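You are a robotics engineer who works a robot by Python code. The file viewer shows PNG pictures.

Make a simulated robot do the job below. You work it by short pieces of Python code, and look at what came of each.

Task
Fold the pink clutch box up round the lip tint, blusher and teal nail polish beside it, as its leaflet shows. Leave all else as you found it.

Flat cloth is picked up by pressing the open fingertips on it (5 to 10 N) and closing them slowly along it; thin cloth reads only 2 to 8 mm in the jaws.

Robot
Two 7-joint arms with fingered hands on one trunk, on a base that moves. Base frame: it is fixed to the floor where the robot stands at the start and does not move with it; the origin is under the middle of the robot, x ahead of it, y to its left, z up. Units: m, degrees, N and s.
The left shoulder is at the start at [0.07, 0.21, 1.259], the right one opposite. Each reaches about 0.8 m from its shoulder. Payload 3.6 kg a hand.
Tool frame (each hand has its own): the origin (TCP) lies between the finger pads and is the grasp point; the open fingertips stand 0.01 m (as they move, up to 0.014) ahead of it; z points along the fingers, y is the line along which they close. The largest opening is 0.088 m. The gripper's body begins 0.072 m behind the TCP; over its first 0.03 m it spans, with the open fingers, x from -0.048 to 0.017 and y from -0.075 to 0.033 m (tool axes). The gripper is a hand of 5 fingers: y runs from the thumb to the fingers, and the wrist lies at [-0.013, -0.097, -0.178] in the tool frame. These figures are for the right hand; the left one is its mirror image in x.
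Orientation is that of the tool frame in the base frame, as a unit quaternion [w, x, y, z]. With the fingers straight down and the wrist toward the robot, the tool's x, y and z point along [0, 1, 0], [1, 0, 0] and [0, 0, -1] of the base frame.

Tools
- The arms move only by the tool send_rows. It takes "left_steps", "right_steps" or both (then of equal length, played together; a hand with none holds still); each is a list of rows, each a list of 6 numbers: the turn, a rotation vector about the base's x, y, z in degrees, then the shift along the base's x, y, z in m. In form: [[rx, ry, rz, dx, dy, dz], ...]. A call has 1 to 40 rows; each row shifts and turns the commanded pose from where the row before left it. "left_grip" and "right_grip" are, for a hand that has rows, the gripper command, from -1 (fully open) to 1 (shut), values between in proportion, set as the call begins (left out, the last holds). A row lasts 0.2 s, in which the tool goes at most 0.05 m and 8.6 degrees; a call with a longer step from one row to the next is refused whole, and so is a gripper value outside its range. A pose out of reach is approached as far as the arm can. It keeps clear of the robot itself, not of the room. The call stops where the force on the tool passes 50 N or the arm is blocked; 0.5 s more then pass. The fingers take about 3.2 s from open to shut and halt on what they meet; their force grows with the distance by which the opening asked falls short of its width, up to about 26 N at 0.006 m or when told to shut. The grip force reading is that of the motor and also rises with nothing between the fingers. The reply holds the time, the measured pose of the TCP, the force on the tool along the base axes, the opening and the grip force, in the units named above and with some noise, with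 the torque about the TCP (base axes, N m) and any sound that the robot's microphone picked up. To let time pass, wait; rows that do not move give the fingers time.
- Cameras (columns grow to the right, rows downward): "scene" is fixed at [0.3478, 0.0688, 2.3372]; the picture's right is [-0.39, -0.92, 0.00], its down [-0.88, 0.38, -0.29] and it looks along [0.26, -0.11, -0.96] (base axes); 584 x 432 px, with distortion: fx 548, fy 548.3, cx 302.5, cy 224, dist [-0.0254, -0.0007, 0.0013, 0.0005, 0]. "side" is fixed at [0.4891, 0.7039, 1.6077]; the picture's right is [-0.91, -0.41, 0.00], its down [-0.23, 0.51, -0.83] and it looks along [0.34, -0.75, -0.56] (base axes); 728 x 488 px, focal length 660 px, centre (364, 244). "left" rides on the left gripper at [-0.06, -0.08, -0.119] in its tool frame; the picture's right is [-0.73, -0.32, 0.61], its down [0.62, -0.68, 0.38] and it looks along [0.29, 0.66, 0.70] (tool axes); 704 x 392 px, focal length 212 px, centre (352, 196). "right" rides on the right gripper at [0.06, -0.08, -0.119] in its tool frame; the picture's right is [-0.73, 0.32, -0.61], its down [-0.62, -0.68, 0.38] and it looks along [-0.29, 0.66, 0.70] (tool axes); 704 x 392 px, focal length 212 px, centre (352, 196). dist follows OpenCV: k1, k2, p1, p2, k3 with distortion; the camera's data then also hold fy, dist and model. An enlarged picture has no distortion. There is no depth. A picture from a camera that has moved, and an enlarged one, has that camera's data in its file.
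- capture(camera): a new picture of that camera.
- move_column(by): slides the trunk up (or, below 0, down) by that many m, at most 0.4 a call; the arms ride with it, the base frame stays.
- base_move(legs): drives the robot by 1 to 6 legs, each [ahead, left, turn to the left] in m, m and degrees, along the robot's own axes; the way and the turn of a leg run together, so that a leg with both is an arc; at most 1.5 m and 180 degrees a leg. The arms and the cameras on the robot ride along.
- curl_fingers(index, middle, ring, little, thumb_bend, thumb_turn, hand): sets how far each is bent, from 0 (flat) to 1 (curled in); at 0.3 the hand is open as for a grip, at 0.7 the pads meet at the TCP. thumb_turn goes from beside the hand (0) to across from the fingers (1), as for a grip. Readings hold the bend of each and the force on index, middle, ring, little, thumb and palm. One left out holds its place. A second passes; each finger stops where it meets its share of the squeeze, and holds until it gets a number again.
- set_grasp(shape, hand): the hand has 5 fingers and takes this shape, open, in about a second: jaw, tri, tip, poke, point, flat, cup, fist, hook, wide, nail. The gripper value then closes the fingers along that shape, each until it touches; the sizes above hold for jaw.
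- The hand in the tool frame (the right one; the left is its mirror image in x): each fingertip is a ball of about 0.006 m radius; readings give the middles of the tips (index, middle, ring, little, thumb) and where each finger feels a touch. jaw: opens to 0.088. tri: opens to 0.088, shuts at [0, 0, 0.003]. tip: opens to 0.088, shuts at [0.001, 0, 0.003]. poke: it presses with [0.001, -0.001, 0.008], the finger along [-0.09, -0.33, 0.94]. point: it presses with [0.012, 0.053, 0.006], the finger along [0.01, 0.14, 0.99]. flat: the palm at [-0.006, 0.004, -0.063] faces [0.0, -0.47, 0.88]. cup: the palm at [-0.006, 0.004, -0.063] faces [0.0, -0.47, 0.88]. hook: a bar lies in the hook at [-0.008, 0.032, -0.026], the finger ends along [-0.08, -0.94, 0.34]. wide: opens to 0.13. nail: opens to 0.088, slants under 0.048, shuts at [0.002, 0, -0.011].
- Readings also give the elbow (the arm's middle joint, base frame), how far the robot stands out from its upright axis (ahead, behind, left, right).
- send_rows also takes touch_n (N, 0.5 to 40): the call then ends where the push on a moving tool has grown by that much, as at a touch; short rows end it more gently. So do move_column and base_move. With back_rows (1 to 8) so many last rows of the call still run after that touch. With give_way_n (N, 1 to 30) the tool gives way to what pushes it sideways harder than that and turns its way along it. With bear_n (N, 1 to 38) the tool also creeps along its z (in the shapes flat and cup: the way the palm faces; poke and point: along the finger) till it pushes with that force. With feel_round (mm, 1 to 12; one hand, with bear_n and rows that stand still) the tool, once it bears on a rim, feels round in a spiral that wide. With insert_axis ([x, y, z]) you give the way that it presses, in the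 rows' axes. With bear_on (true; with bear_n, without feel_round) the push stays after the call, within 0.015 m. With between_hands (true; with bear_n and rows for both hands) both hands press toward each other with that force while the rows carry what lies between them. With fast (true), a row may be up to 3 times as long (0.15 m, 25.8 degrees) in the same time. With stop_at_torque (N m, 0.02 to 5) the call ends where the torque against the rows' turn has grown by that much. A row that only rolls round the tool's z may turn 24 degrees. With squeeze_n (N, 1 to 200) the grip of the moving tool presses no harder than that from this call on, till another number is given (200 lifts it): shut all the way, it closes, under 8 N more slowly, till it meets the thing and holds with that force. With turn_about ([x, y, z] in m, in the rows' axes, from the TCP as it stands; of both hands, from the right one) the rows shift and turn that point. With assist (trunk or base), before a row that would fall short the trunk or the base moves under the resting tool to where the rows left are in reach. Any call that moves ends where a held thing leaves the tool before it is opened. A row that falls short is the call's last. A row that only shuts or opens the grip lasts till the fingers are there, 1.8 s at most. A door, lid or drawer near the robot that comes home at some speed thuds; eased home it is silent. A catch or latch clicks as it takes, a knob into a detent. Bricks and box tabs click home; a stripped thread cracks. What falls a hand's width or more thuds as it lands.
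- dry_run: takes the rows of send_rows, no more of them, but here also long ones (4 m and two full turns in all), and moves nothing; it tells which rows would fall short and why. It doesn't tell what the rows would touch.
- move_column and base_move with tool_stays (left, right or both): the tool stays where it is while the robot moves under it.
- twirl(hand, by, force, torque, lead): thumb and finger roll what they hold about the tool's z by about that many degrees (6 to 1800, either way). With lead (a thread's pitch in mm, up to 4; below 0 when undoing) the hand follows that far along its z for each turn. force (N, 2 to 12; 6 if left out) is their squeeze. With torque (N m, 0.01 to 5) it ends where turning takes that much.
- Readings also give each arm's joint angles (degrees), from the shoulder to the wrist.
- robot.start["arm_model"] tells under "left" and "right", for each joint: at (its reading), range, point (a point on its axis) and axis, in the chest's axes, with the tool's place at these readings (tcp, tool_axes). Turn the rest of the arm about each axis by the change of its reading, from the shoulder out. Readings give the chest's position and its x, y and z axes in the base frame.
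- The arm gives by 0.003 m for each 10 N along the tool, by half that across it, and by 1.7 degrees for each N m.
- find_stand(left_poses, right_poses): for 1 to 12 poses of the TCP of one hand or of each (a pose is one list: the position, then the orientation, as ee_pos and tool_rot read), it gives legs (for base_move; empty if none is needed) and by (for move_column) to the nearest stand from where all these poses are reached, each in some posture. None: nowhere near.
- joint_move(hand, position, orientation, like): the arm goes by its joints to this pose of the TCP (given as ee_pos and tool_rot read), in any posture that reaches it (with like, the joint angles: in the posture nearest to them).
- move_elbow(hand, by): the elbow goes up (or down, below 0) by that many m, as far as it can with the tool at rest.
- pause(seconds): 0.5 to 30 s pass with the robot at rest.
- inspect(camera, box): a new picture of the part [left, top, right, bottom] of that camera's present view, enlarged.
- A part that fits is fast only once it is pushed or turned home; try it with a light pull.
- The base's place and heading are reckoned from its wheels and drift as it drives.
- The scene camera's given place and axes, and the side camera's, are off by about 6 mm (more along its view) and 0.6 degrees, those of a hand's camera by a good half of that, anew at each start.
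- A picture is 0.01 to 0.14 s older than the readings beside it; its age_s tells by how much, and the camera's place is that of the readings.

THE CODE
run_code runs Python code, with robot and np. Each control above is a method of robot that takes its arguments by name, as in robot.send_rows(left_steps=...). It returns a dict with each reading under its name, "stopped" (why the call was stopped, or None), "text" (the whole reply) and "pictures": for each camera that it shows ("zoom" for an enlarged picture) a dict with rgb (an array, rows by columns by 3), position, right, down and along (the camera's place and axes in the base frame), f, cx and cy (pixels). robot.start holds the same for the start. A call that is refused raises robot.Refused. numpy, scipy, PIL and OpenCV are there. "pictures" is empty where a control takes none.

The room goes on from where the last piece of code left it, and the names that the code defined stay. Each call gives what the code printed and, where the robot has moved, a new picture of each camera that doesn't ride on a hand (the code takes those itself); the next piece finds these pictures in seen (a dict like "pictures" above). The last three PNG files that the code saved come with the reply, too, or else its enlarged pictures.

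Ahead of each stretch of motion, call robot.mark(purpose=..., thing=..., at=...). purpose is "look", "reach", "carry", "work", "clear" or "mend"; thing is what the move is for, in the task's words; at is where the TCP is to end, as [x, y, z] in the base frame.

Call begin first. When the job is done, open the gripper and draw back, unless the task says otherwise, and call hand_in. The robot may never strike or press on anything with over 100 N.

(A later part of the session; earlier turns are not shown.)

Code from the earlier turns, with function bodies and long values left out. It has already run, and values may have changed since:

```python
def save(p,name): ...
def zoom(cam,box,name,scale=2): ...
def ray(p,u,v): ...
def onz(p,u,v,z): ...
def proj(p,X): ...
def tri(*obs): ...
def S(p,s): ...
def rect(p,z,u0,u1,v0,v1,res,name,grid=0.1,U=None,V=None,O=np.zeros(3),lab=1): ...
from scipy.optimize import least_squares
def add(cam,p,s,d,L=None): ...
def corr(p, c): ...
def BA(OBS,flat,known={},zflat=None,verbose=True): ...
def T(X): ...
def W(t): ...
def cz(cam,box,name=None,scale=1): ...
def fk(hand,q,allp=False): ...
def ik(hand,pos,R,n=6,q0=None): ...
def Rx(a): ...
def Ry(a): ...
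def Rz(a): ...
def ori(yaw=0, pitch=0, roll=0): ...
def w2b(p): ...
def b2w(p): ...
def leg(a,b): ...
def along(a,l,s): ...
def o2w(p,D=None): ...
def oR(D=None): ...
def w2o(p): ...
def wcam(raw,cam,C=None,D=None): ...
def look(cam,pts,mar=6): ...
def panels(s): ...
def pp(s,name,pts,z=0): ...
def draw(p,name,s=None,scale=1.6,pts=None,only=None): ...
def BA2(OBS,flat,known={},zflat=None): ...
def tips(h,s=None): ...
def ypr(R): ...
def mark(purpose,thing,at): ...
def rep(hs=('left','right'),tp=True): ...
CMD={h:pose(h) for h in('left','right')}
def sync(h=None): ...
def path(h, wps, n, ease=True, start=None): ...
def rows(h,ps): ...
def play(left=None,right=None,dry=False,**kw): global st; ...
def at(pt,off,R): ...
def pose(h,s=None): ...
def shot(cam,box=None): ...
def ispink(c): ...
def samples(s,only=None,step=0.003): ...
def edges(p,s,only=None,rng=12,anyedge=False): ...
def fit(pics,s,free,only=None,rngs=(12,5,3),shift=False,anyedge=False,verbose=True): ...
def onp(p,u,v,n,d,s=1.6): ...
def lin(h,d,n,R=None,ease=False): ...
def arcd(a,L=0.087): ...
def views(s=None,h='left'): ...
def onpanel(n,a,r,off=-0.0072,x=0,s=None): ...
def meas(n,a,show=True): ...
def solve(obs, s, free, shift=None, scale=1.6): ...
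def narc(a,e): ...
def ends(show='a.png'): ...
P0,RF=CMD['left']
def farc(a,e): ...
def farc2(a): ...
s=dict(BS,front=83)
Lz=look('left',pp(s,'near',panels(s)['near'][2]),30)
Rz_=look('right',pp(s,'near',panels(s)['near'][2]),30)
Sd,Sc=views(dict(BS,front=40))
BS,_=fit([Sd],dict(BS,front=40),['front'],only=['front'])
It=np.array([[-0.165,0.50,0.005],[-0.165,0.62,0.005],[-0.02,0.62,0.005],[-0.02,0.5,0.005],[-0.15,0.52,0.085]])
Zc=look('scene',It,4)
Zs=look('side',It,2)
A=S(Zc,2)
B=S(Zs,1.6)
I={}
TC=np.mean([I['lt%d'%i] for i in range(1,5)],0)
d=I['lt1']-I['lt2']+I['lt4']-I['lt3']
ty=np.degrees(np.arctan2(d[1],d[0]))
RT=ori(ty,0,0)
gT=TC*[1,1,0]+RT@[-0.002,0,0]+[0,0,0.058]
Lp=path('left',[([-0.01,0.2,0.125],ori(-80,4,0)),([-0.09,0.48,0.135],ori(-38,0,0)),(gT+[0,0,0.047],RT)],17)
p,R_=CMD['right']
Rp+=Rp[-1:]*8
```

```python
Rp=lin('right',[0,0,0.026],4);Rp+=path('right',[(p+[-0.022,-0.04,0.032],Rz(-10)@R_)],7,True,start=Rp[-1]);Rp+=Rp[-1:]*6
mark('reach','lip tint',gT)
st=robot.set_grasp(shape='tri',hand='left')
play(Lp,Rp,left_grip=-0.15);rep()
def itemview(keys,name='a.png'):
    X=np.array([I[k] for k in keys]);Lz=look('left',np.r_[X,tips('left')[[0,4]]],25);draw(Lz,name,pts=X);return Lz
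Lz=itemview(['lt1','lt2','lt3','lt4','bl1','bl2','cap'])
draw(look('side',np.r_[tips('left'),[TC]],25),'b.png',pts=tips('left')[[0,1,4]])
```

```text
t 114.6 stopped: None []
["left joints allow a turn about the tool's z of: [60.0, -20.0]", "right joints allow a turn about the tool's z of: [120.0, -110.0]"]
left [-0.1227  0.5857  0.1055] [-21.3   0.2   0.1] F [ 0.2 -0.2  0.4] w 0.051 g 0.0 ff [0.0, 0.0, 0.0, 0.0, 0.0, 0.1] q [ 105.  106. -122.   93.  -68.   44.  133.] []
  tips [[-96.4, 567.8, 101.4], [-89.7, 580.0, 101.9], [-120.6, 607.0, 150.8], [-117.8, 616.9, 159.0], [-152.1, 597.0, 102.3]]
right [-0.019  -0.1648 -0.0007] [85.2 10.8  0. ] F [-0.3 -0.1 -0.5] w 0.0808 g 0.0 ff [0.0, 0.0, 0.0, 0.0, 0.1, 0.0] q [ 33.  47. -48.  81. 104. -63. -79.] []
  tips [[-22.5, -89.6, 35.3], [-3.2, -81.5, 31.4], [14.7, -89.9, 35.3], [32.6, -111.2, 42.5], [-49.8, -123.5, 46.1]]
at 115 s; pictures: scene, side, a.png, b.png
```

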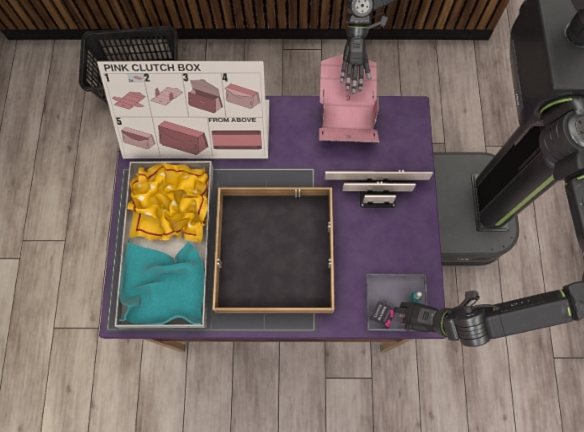

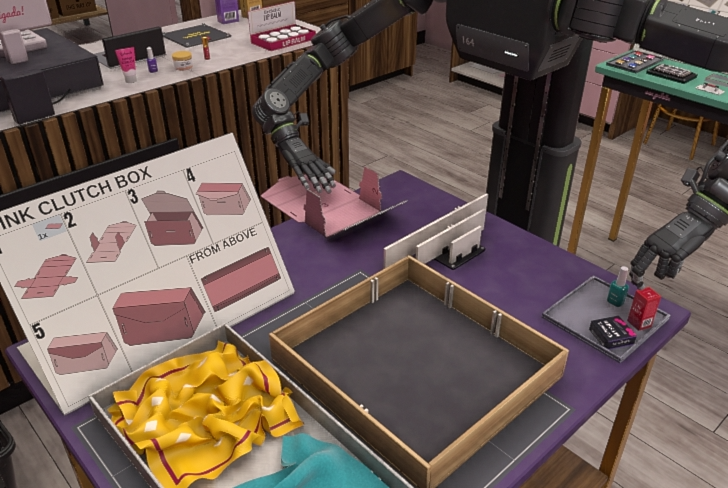

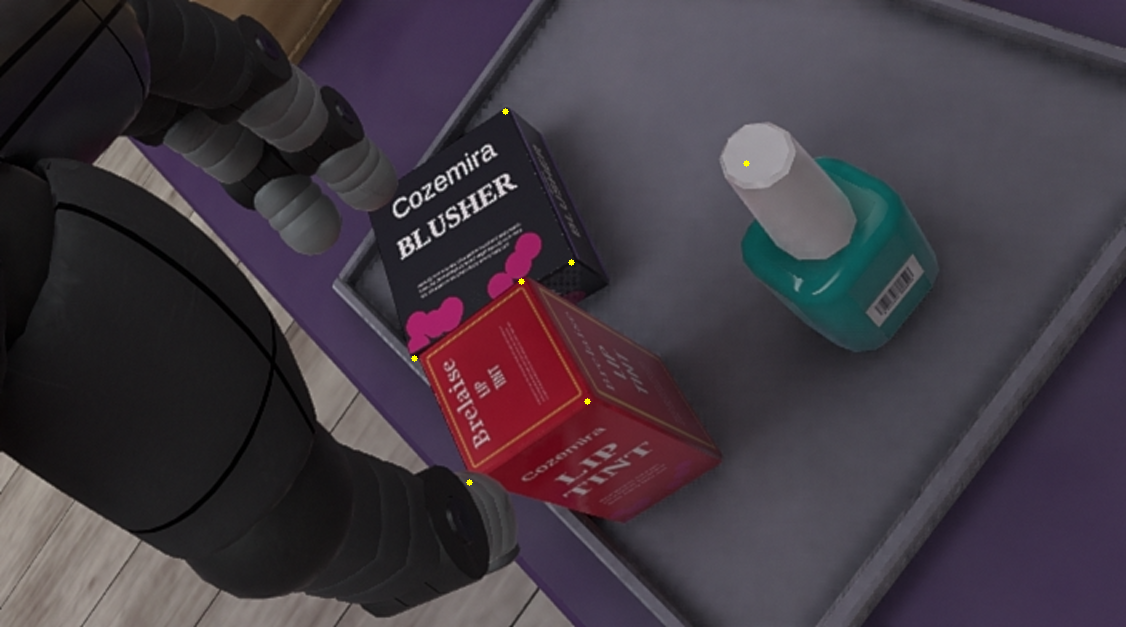

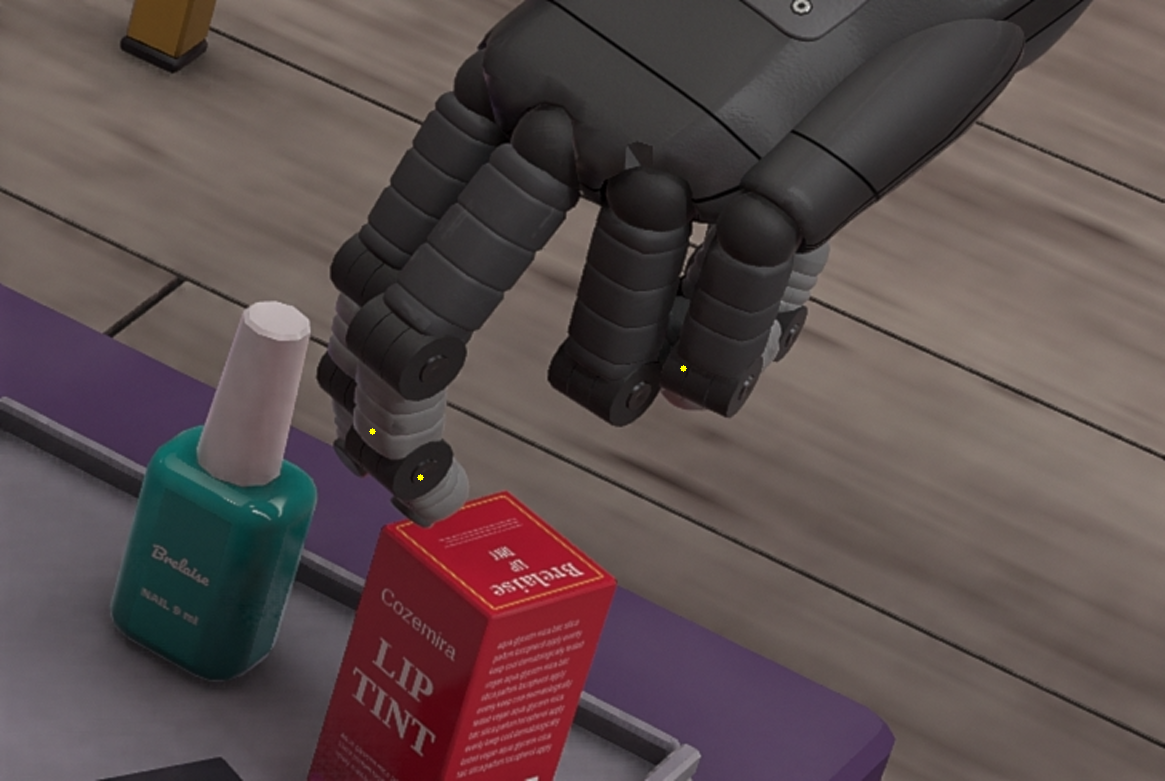

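```python
def camshift(p,obs,scale=1.6):
    def f(x): return np.r_[np.concatenate([proj(p,X-x*1e-3)-[(u+.5)/scale-.5,(v+.5)/scale-.5] for X,u,v in obs]),x*0.2]
    r=least_squares(f,np.zeros(3));print('shift mm',r.x.round(1),'res',np.abs(r.fun).max().round(1));return r.x*1e-3
shT=camshift(Lz,[(I['lt1'],524,278),(I['lt2'],591,398),(I['lt3'],474,477),(I['lt4'],417,354),(I['bl1'],507,108),(I['cap'],757,155)])
shT=np.array([0,0.002,-0.002])
play(left=path('left',[(gT-shT,RT)],5),left_grip=0.0)
play(left=[CMD['left']]*3,left_grip=1,squeeze_n=8);rep(['left'])
Lz=itemview(['lt1','lt2','lt3','lt4','bl1','bl2','cap'])
Sd,Sc=views();BS,_=fit([Sd,Sc],BS,['x','y','yaw'],only=['back','top','flap']);draw(Sc,'b.png',BS,scale=2)
```

```text
shift mm [ 1.2  1.4 -1.5] res 1.8
t 118.1 stopped: None []
["left joints allow a turn about the tool's z of: [70.0, -10.0]"]
left [-0.1207  0.5827  0.0601] [-21.3   0.2   0.1] F [-0.2  0.6 -0.7] w 0.0233 g 8.0 ff [3.5, 3.9, 0.0, 0.1, 7.1, 0.0] q [ 100.  102. -128.   90.  -58.   34.  125.] [('left_mean force', [0.1, 0.04, 0.1]), ('left_touch', [[-0.0076, 0.0136, 0.0032], [0.0072, 0.0136, 0.0031], None, None, [-0.0001, -0.0145, 0.0024]])]
  tips [[-107.4, 568.6, 57.2], [-103.0, 583.2, 56.8], [-120.0, 605.1, 112.0], [-115.1, 614.3, 117.2], [-138.0, 589.7, 58.0]]
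n [137, 160] med 0.49 {'x': 0.0103, 'y': -0.0186, 'yaw': -2.9464} shift []
at 118 s; pictures: scene, side, a.png, b.png
```

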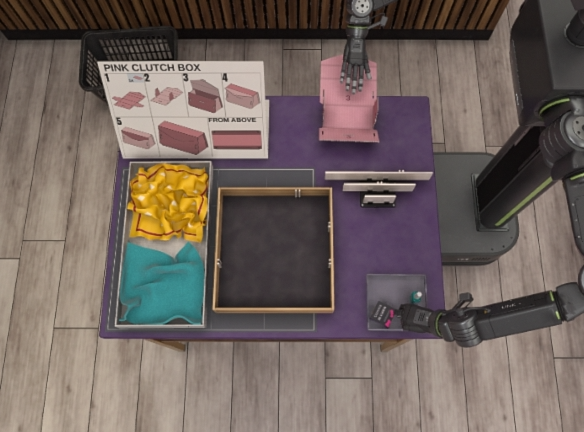

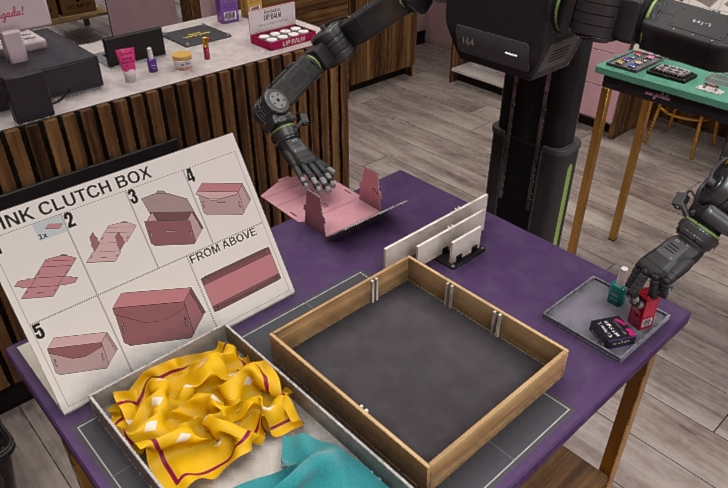

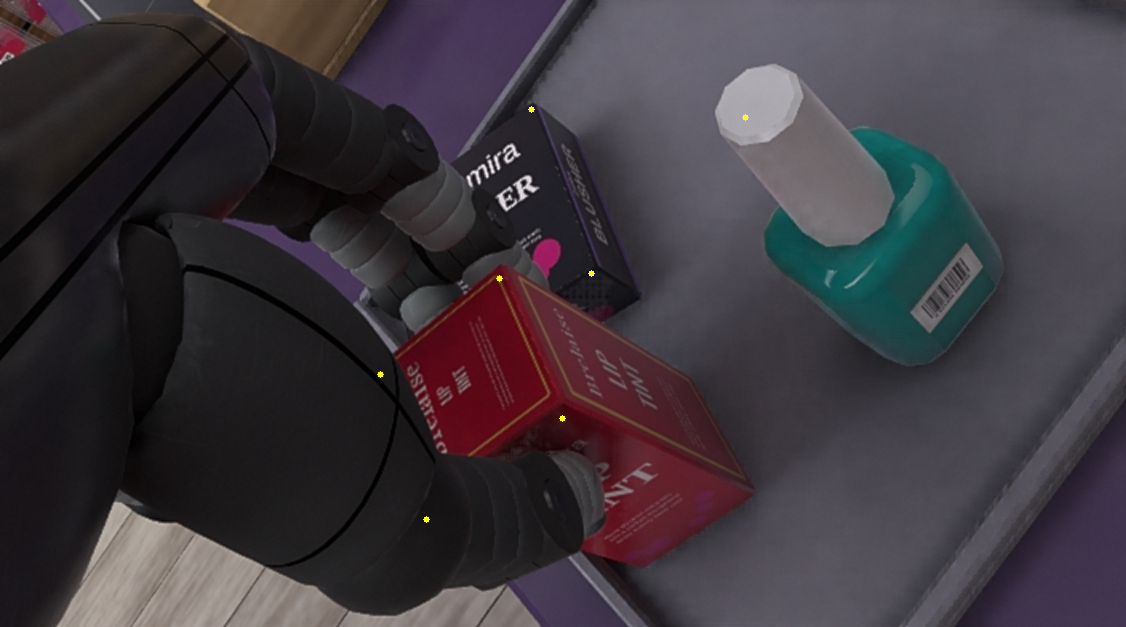

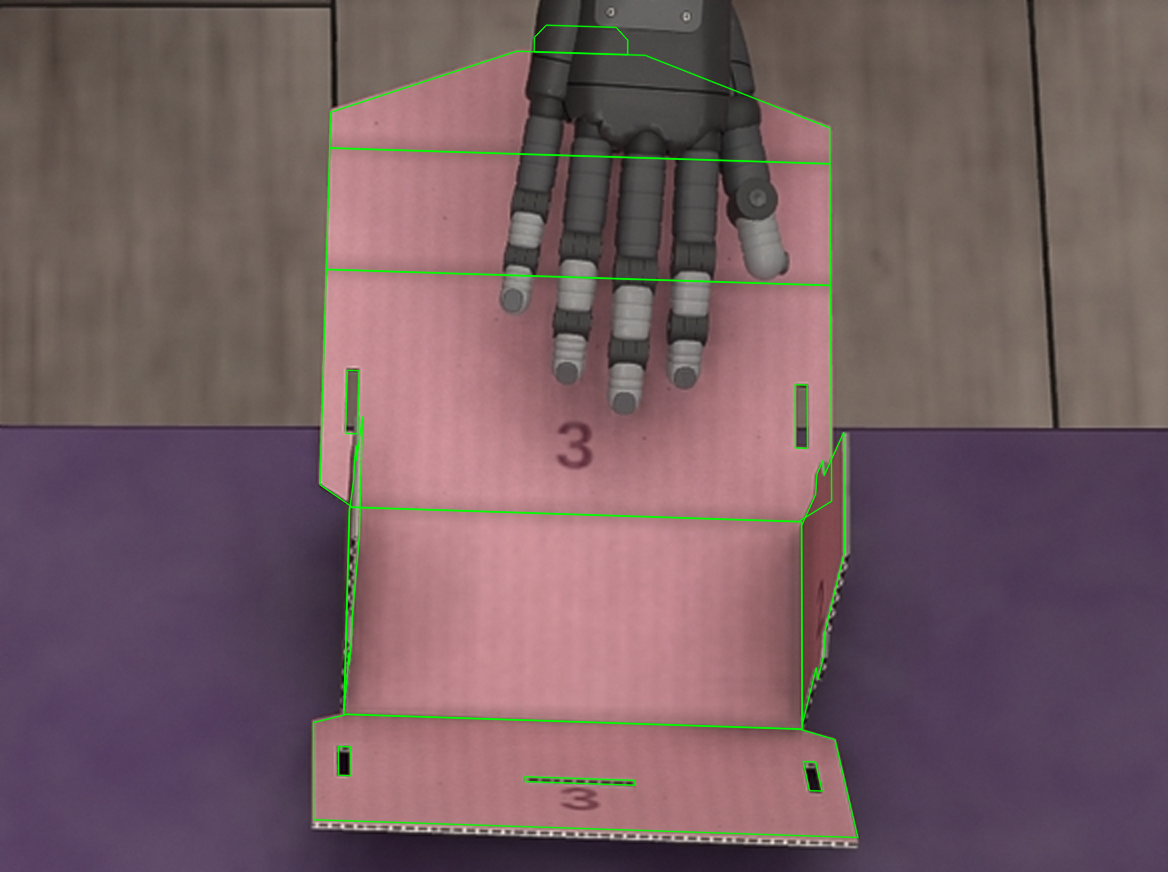

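```python
def bpt(x,y,z): return np.array([BS['x'],BS['y'],0])+Rz(BS['yaw'])@np.array([x,y,z])
RP=ori(-90+BS['yaw'],0,0);pT=bpt(-0.049,0.002,0.053)
p=CMD['left'][0]
Lp=path('left',[(p+[0,0.002,0.085],RT),([-0.09,0.42,0.165],ori(-45,0,0)),(pT+[0,0.09,0.11],ori(-88,0,0)),(pT+[0.002,0,0.085],RP),(pT+[0.001,0,0.012],RP)],24)
play(left=Lp,dry=True)
mark('carry','lip tint',pT)
play(left=Lp);rep(['left'])
def boxpts(c,sx,sy,sz,yaw): return np.array([np.array(c)+Rz(yaw)@np.array([a*sx/2,b*sy/2,z]) for a in(-1,1) for b in(-1,1) for z in(0,sz)])
want=boxpts(bpt(-0.048,0.002,0.0135),.0277,.0277,.065,BS['yaw'])
draw(look('left',np.r_[want,pp(BS,'near',panels(BS)['near'][2])],20),'a.png',BS,pts=want)
draw(look('right',np.r_[want,pp(BS,'near',panels(BS)['near'][2])],20),'b.png',BS,pts=want)
```

```text
every row is in reach
left fingertips at the last pose, as now bent (base frame): [[1.002, -0.412, 0.922], [1.008, -0.399, 0.922], [0.992, -0.376, 0.977], [0.997, -0.367, 0.982], [0.972, -0.39, 0.923]]
t 124.2 stopped: None []
["left joints allow a turn about the tool's z of: [70.0, -10.0]"]
left [-0.0381 -0.0152  0.0667] [-93.    0.2  -0.1] F [ 0.3 -0.2 -0.7] w 0.0248 g 8.1 ff [3.7, 3.5, 0.1, 0.1, 7.3, 0.1] q [  82.   22. -107.   91.  -78.   37.  146.] [('left_touch', [[-0.0072, 0.0127, 0.0032], [0.0065, 0.0131, 0.003], None, None, [-0.0007, -0.0153, 0.002]])]
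  tips [[-45.9, -31.8, 63.7], [-32.0, -31.8, 63.4], [-15.6, -11.9, 122.1], [-7.5, -11.6, 126.6], [-37.6, 3.8, 65.0]]
at 124 s; pictures: scene, side, a.png, b.png
```

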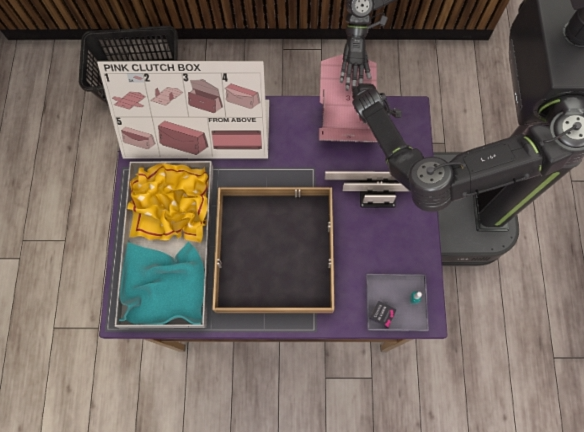

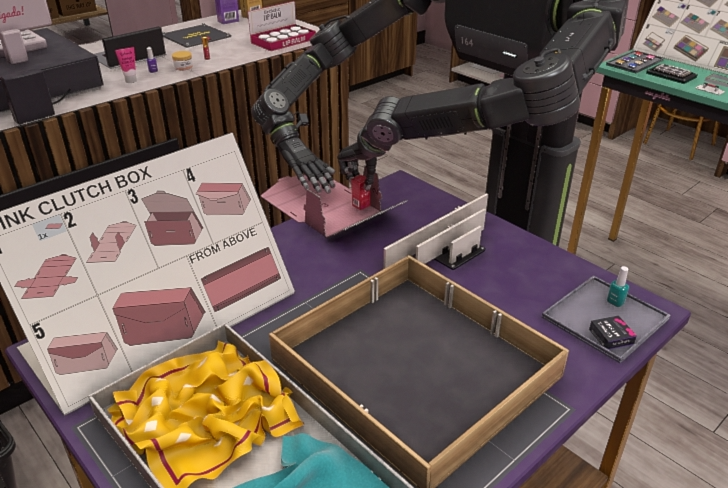

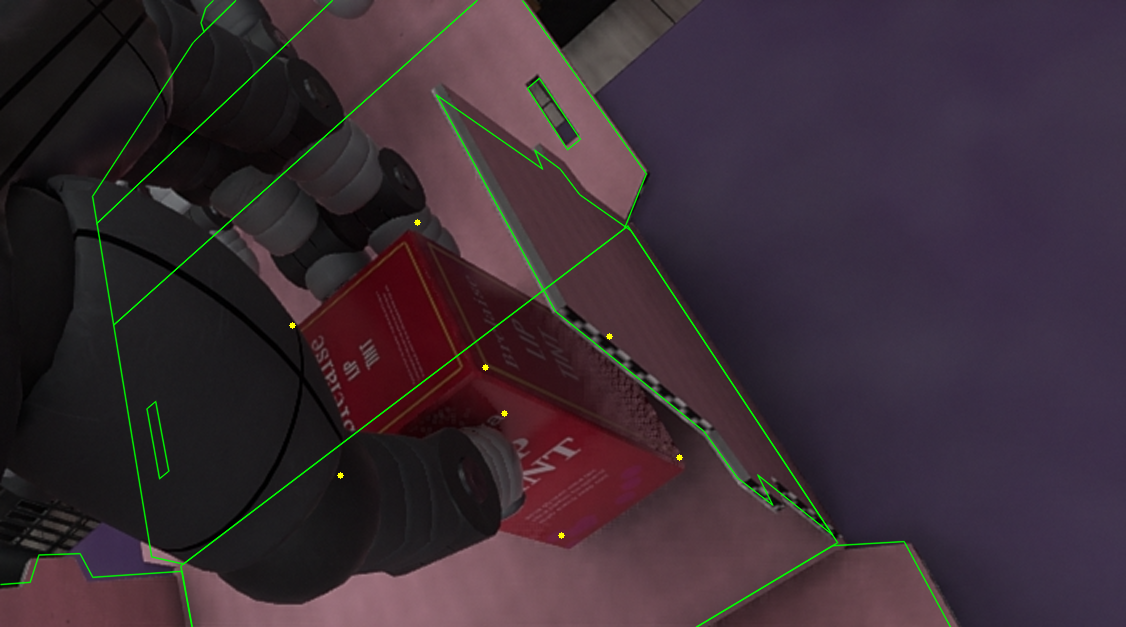

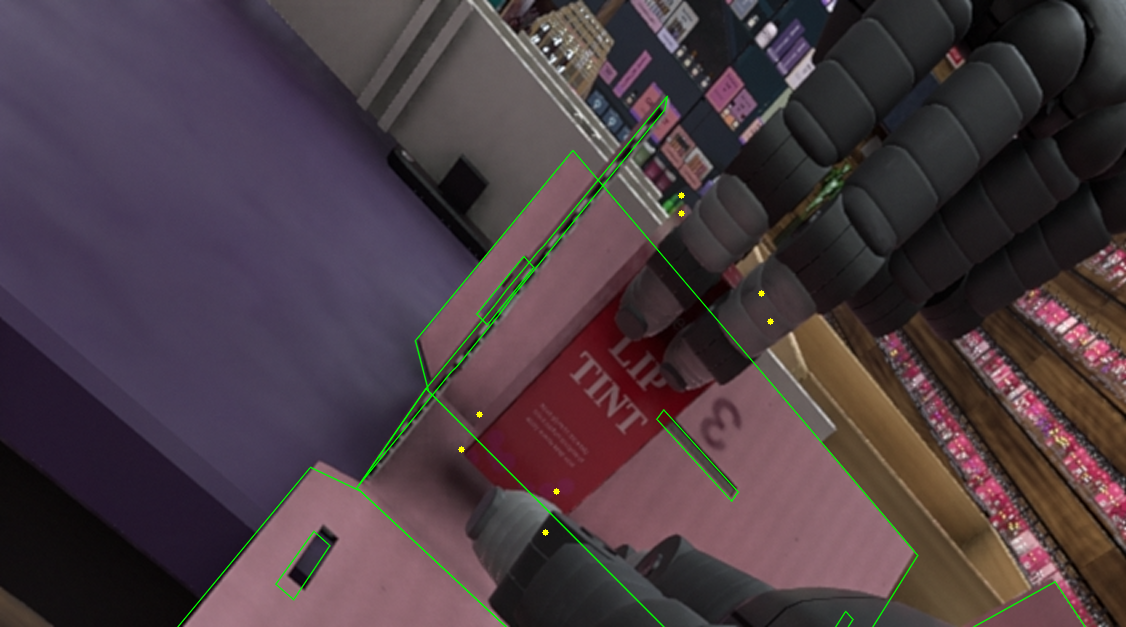

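```python
Lp=lin('left',[-0.004,-0.003,-0.007],2);Lp+=[(Lp[-1][0]+[0,0,-0.0013*i],RP) for i in range(1,10)]
play(left=Lp,touch_n=1.5);rep(['left'])
mark('clear','lip tint',CMD['left'][0]+[0,0,0.06])
play(left=[CMD['left']]*2,left_grip=-0.05);rep(['left'])
draw(look('left',np.r_[want,pp(BS,'near',panels(BS)['near'][2])],20),'a.png',BS)
RQ=ori(-82,0,0);gQ=I['cap']*[1,1,0]+[0,0,0.070]
p=CMD['left'][0]
Lp=path('left',[(p+[0.002,0,0.06],RP),([-0.06,0.15,0.135],RP),(gQ+[0,-0.02,0.055],RQ),(gQ+[0,0,0.036],RQ)],19)
play(left=Lp,dry=True)
```

```text
t 125.8 stopped: stopped in row 6 (left hand): the force on the tool changed by as much as was asked; the commanded pose now lies on the row's line, as far along as the tool got []
["left joints allow a turn about the tool's z of: [70.0, -10.0]", "stopped in row 6 (left hand): the force on the tool changed by as much as was asked; the commanded pose now lies on the row's line, as far along as the tool got"]
left [-0.0412 -0.0187  0.0574] [-93.    0.2  -0.1] F [0.  0.  0.9] w 0.0246 g 7.7 ff [3.1, 3.9, 0.0, 0.1, 6.9, 0.1] q [  81.   21. -107.   90.  -79.   36.  147.] [('left_touch', [[-0.0071, 0.0136, 0.0029], [0.006, 0.0123, 0.0033], None, None, [-0.0007, -0.0153, 0.0023]])]
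  tips [[-49.0, -35.3, 54.4], [-35.2, -35.3, 54.1], [-18.7, -15.5, 112.8], [-10.6, -15.1, 117.3], [-40.7, 0.3, 55.7]]
t 127.5 stopped: None []
["left joints allow a turn about the tool's z of: [70.0, -10.0]"]
left [-0.0412 -0.0186  0.0574] [-93.    0.2  -0.1] F [ 0.4  0.1 -0.8] w 0.0456 g 0.1 ff [0.1, 0.0, 0.0, 0.1, 0.1, 0.1] q [  81.   21. -107.   90.  -79.   36.  147.] [('left_mean force', [-0.12, 0.11, 0.04])]
  tips [[-49.9, -46.3, 53.4], [-35.6, -48.1, 54.3], [-20.3, -13.3, 105.5], [-9.5, -12.6, 109.2], [-41.0, 11.9, 55.4]]
every row is in reach
left fingertips at the last pose, as now bent (base frame): [[0.47, -0.309, 0.962], [0.473, -0.295, 0.963], [0.443, -0.273, 1.014], [0.444, -0.263, 1.018], [0.414, -0.289, 0.964]]
at 128 s; pictures: scene, side, a.png
```

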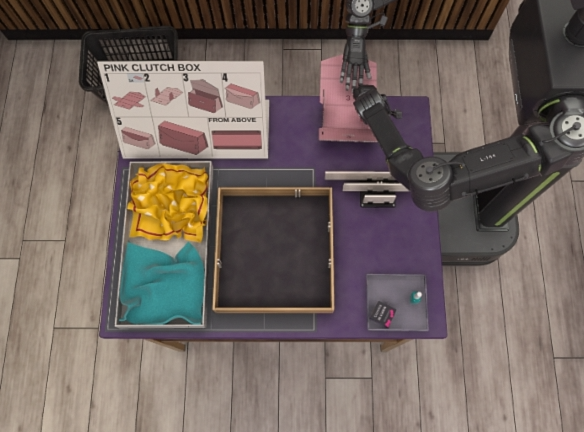

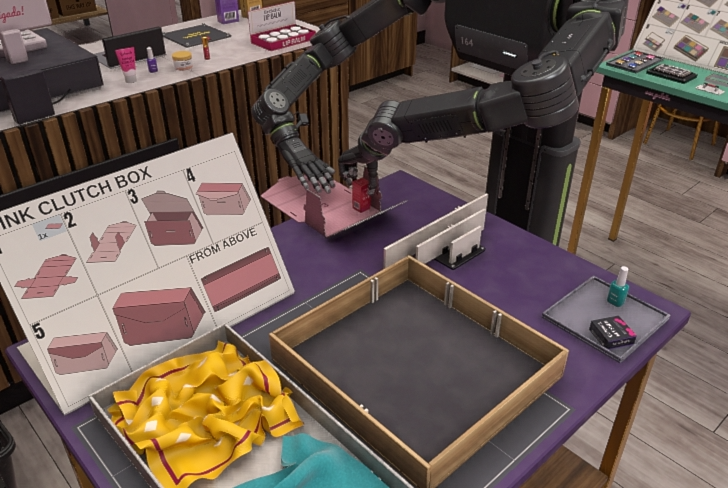

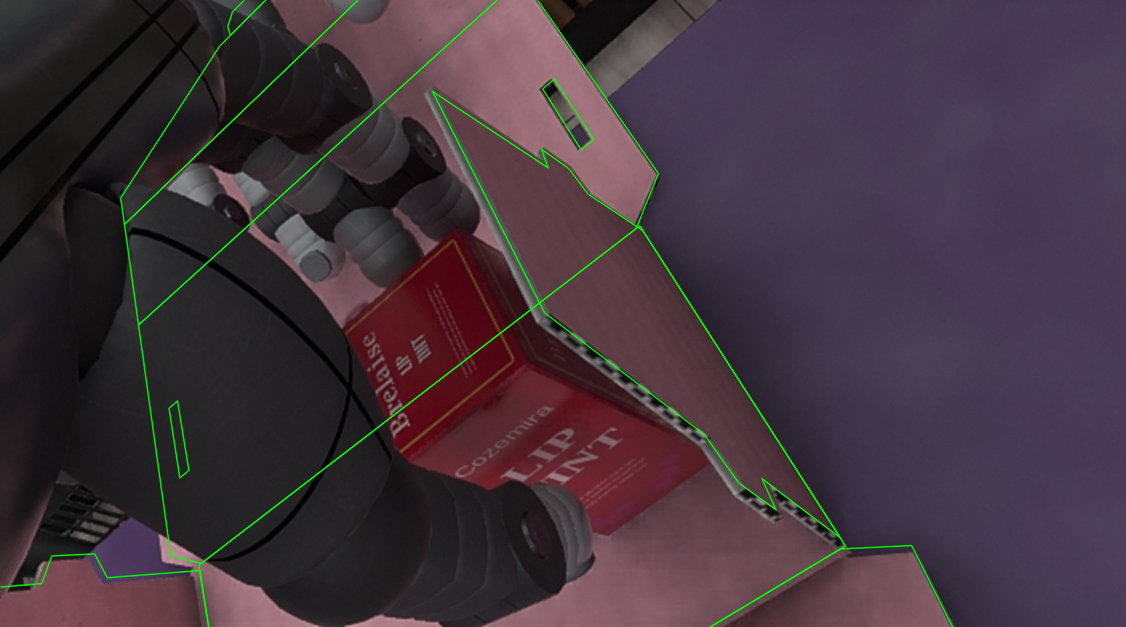

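```python
mark('reach','teal nail polish',gQ)
play(left=Lp);rep(['left'])
Lz=itemview(['bl1','bl2','bl3','cap'])
Sc=look('scene',[bpt(-.09,-.05,0.09),bpt(.09,.11,0)],3);draw(Sc,'b.png',BS,scale=2)
```

```text
t 132.5 stopped: None []
["left joints allow a turn about the tool's z of: [10.0, -70.0]"]
left [-0.1434  0.5312  0.1039] [-82.   -0.    0.2] F [0.2 0.3 0.1] w 0.0461 g 0.1 ff [0.1, 0.0, 0.0, 0.0, 0.0, 0.1] q [ 77.  93. -99.  84. -48.  73.  76.] []
  tips [[-146.6, 502.4, 99.8], [-132.2, 503.3, 100.7], [-122.9, 540.1, 151.2], [-113.6, 542.9, 155.9], [-149.0, 561.3, 102.0]]
at 133 s; pictures: scene, side, a.png, b.png
```

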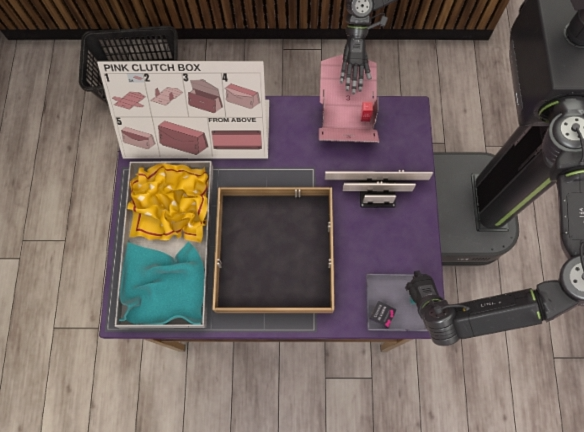

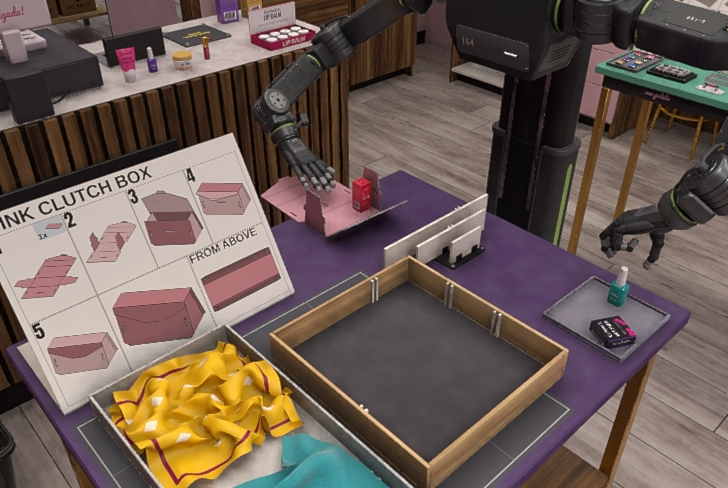

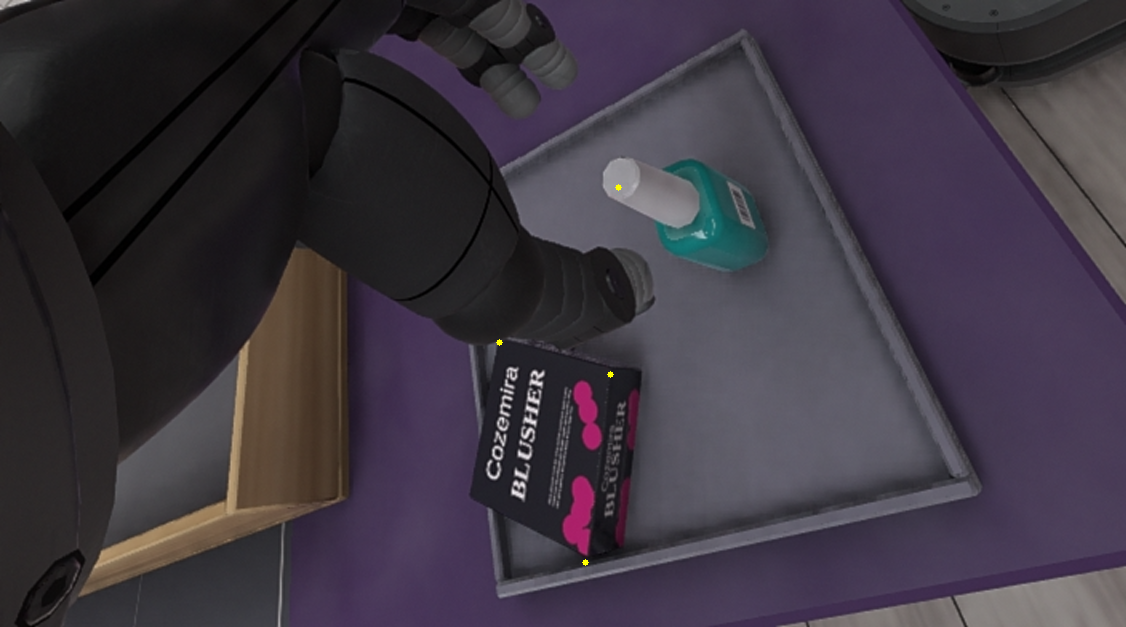

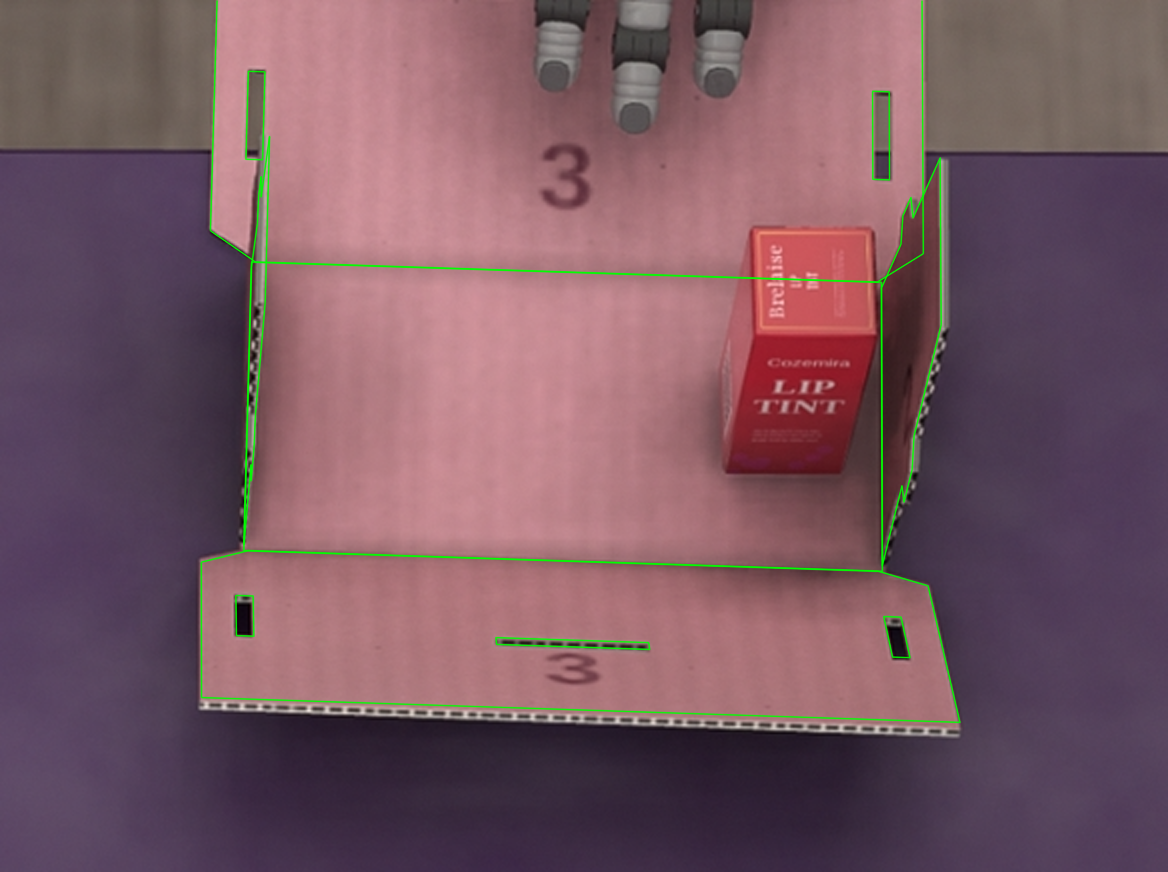

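```python
BS['front']=38.5
sh=camshift(Lz,[(I['bl2'],611,369),(I['bl3'],586,555),(I['bl4'],472,497),(I['cap'],621,178)])
sync('left')
play(left=path('left',[(gQ-sh*[0.5,1,0.5]-[0,0,0.002],RQ)],5),left_grip=0.3)
play(left=[CMD['left']]*3,left_grip=1,squeeze_n=8);rep(['left'])
Lz=itemview(['cap']);draw(look('side',[I['cap'],I['cap']*[1,1,0]],25),'b.png',pts=[I['cap'],I['cap']*[1,1,0.08]])
```

```text
shift mm [ 1.8  1.3 -0.6] res 1.3
t 136.5 stopped: None []
["left joints allow a turn about the tool's z of: [20.0, -60.0]"]
left [-0.1431  0.5278  0.069 ] [-82.   -0.    0.2] F [0.8 0.2 0.7] w 0.005 g 7.0 ff [4.2, 1.8, 0.0, 0.0, 5.7, 0.1] q [  73.   90. -102.   82.  -45.   68.   71.] [('left_mean force', [0.06, 0.15, 0.13]), ('left_touch', [[-0.006, 0.004, 0.0042], [0.004, 0.0028, 0.0036], None, None, [0.0002, -0.007, 0.0025]])]
  tips [[-149.7, 519.4, 65.3], [-134.5, 523.3, 66.7], [-122.4, 535.4, 122.1], [-113.0, 538.0, 127.5], [-143.5, 538.7, 67.4]]
at 136 s; pictures: scene, side, a.png, b.png
```

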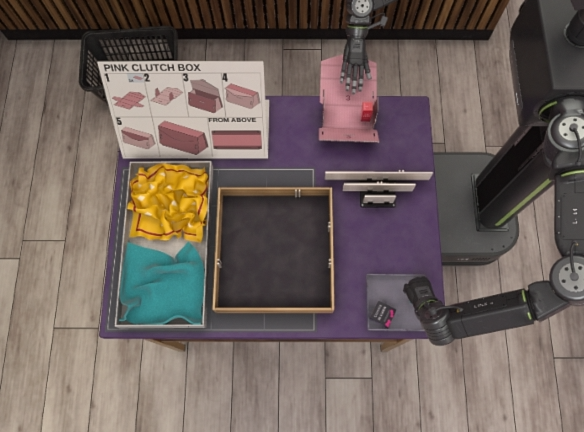

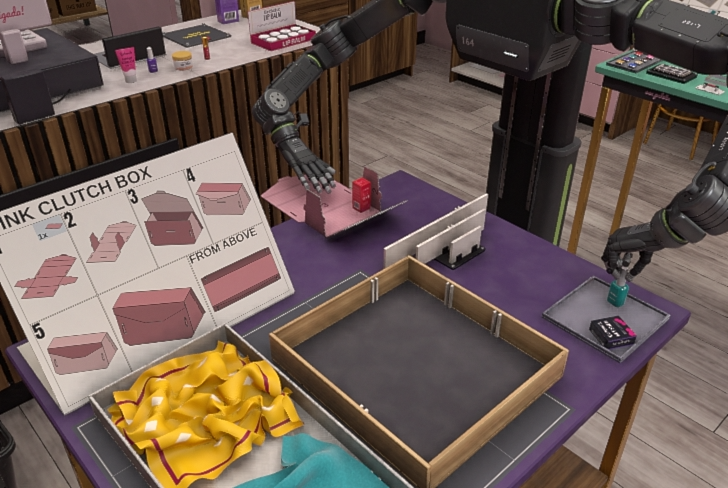

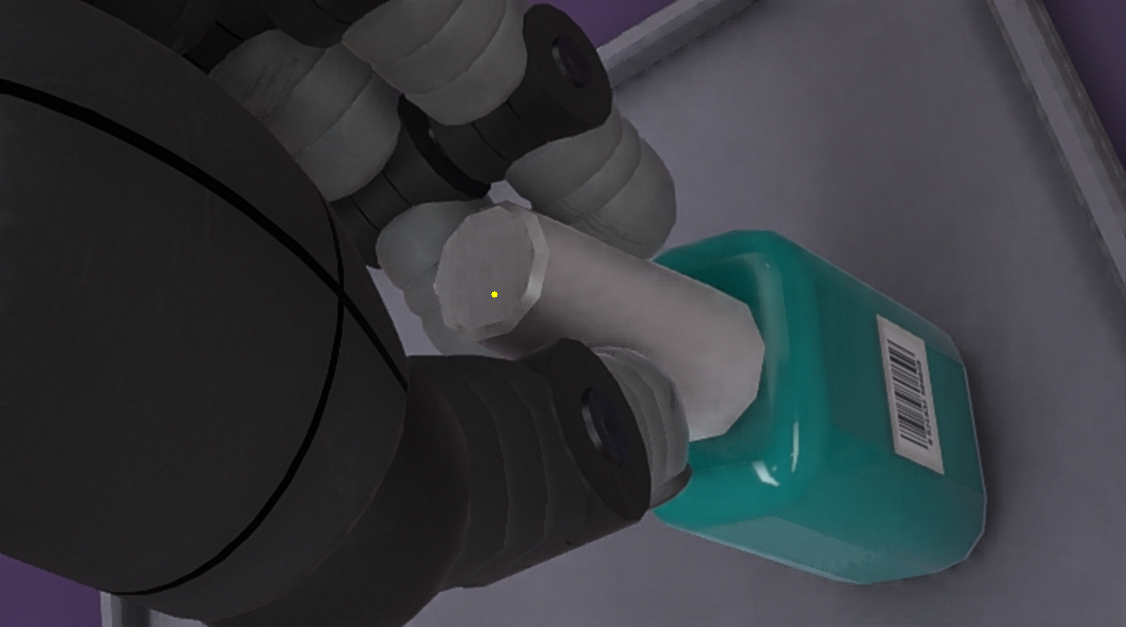

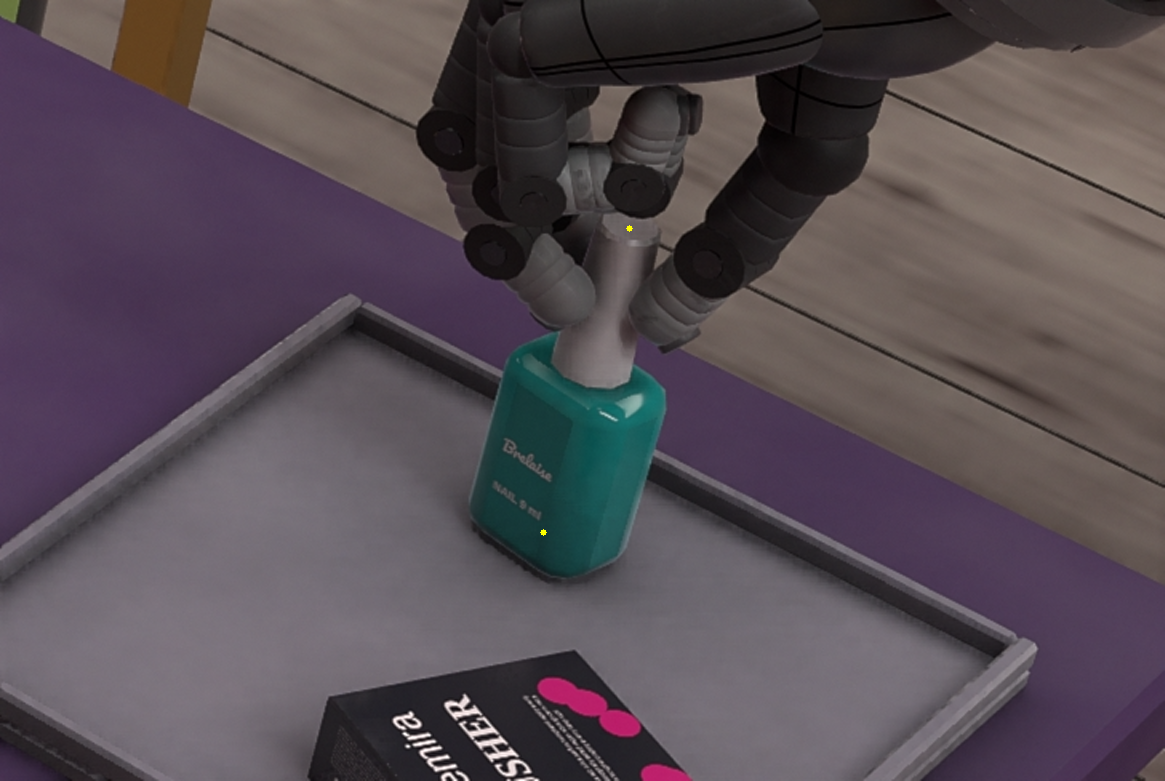

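```python
RQ2=ori(-82,0,0);pQ=bpt(-0.016,0.000,0.066)
p=CMD['left'][0]
Lp=path('left',[(p+[0,-0.002,0.07],RQ),([-0.09,0.36,0.165],RQ),(pQ+[0,0.09,0.10],RQ2),(pQ+[0.003,0,0.078],RQ2),(pQ+[0.002,0,0.012],RQ2)],22)
play(left=Lp,dry=True)
mark('carry','teal nail polish',pQ)
play(left=Lp);rep(['left']);print(pQ)
want=boxpts(bpt(-0.014,0.002,0.0135),.021,.028,.04,BS['yaw'])
draw(look('right',np.r_[want,pp(BS,'near',panels(BS)['near'][2])],20),'a.png',BS,pts=want)
draw(look('side',np.r_[want,pp(BS,'near',panels(BS)['near'][2])],15),'b.png',BS,pts=want)
```

```text
every row is in reach
left fingertips at the last pose, as now bent (base frame): [[1.01, -0.377, 0.936], [1.013, -0.362, 0.937], [1.005, -0.347, 0.993], [1.007, -0.337, 0.998], [0.995, -0.364, 0.938]]
t 141.5 stopped: None []
["left joints allow a turn about the tool's z of: [60.0, 0.0]"]
left [-0.0046 -0.0195  0.0785] [-82.   -0.2   0.1] F [-0.5  0.2 -0.3] w 0.0041 g 8.4 ff [6.8, 3.1, 0.0, 0.0, 7.4, 0.0] q [  79.   21. -101.   88.  -88.   39.  161.] [('left_touch', [[-0.0052, 0.0058, 0.0037], [0.0036, 0.003, 0.0047], None, None, [0.0004, -0.0074, 0.0033]])]
  tips [[-10.3, -28.2, 74.6], [4.3, -24.5, 75.4], [14.8, -13.2, 134.4], [25.6, -10.0, 138.1], [-5.4, -9.3, 76.2]]
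[-0.0057 -0.0178  0.066 ]
at 142 s; pictures: scene, side, a.png, b.png
```

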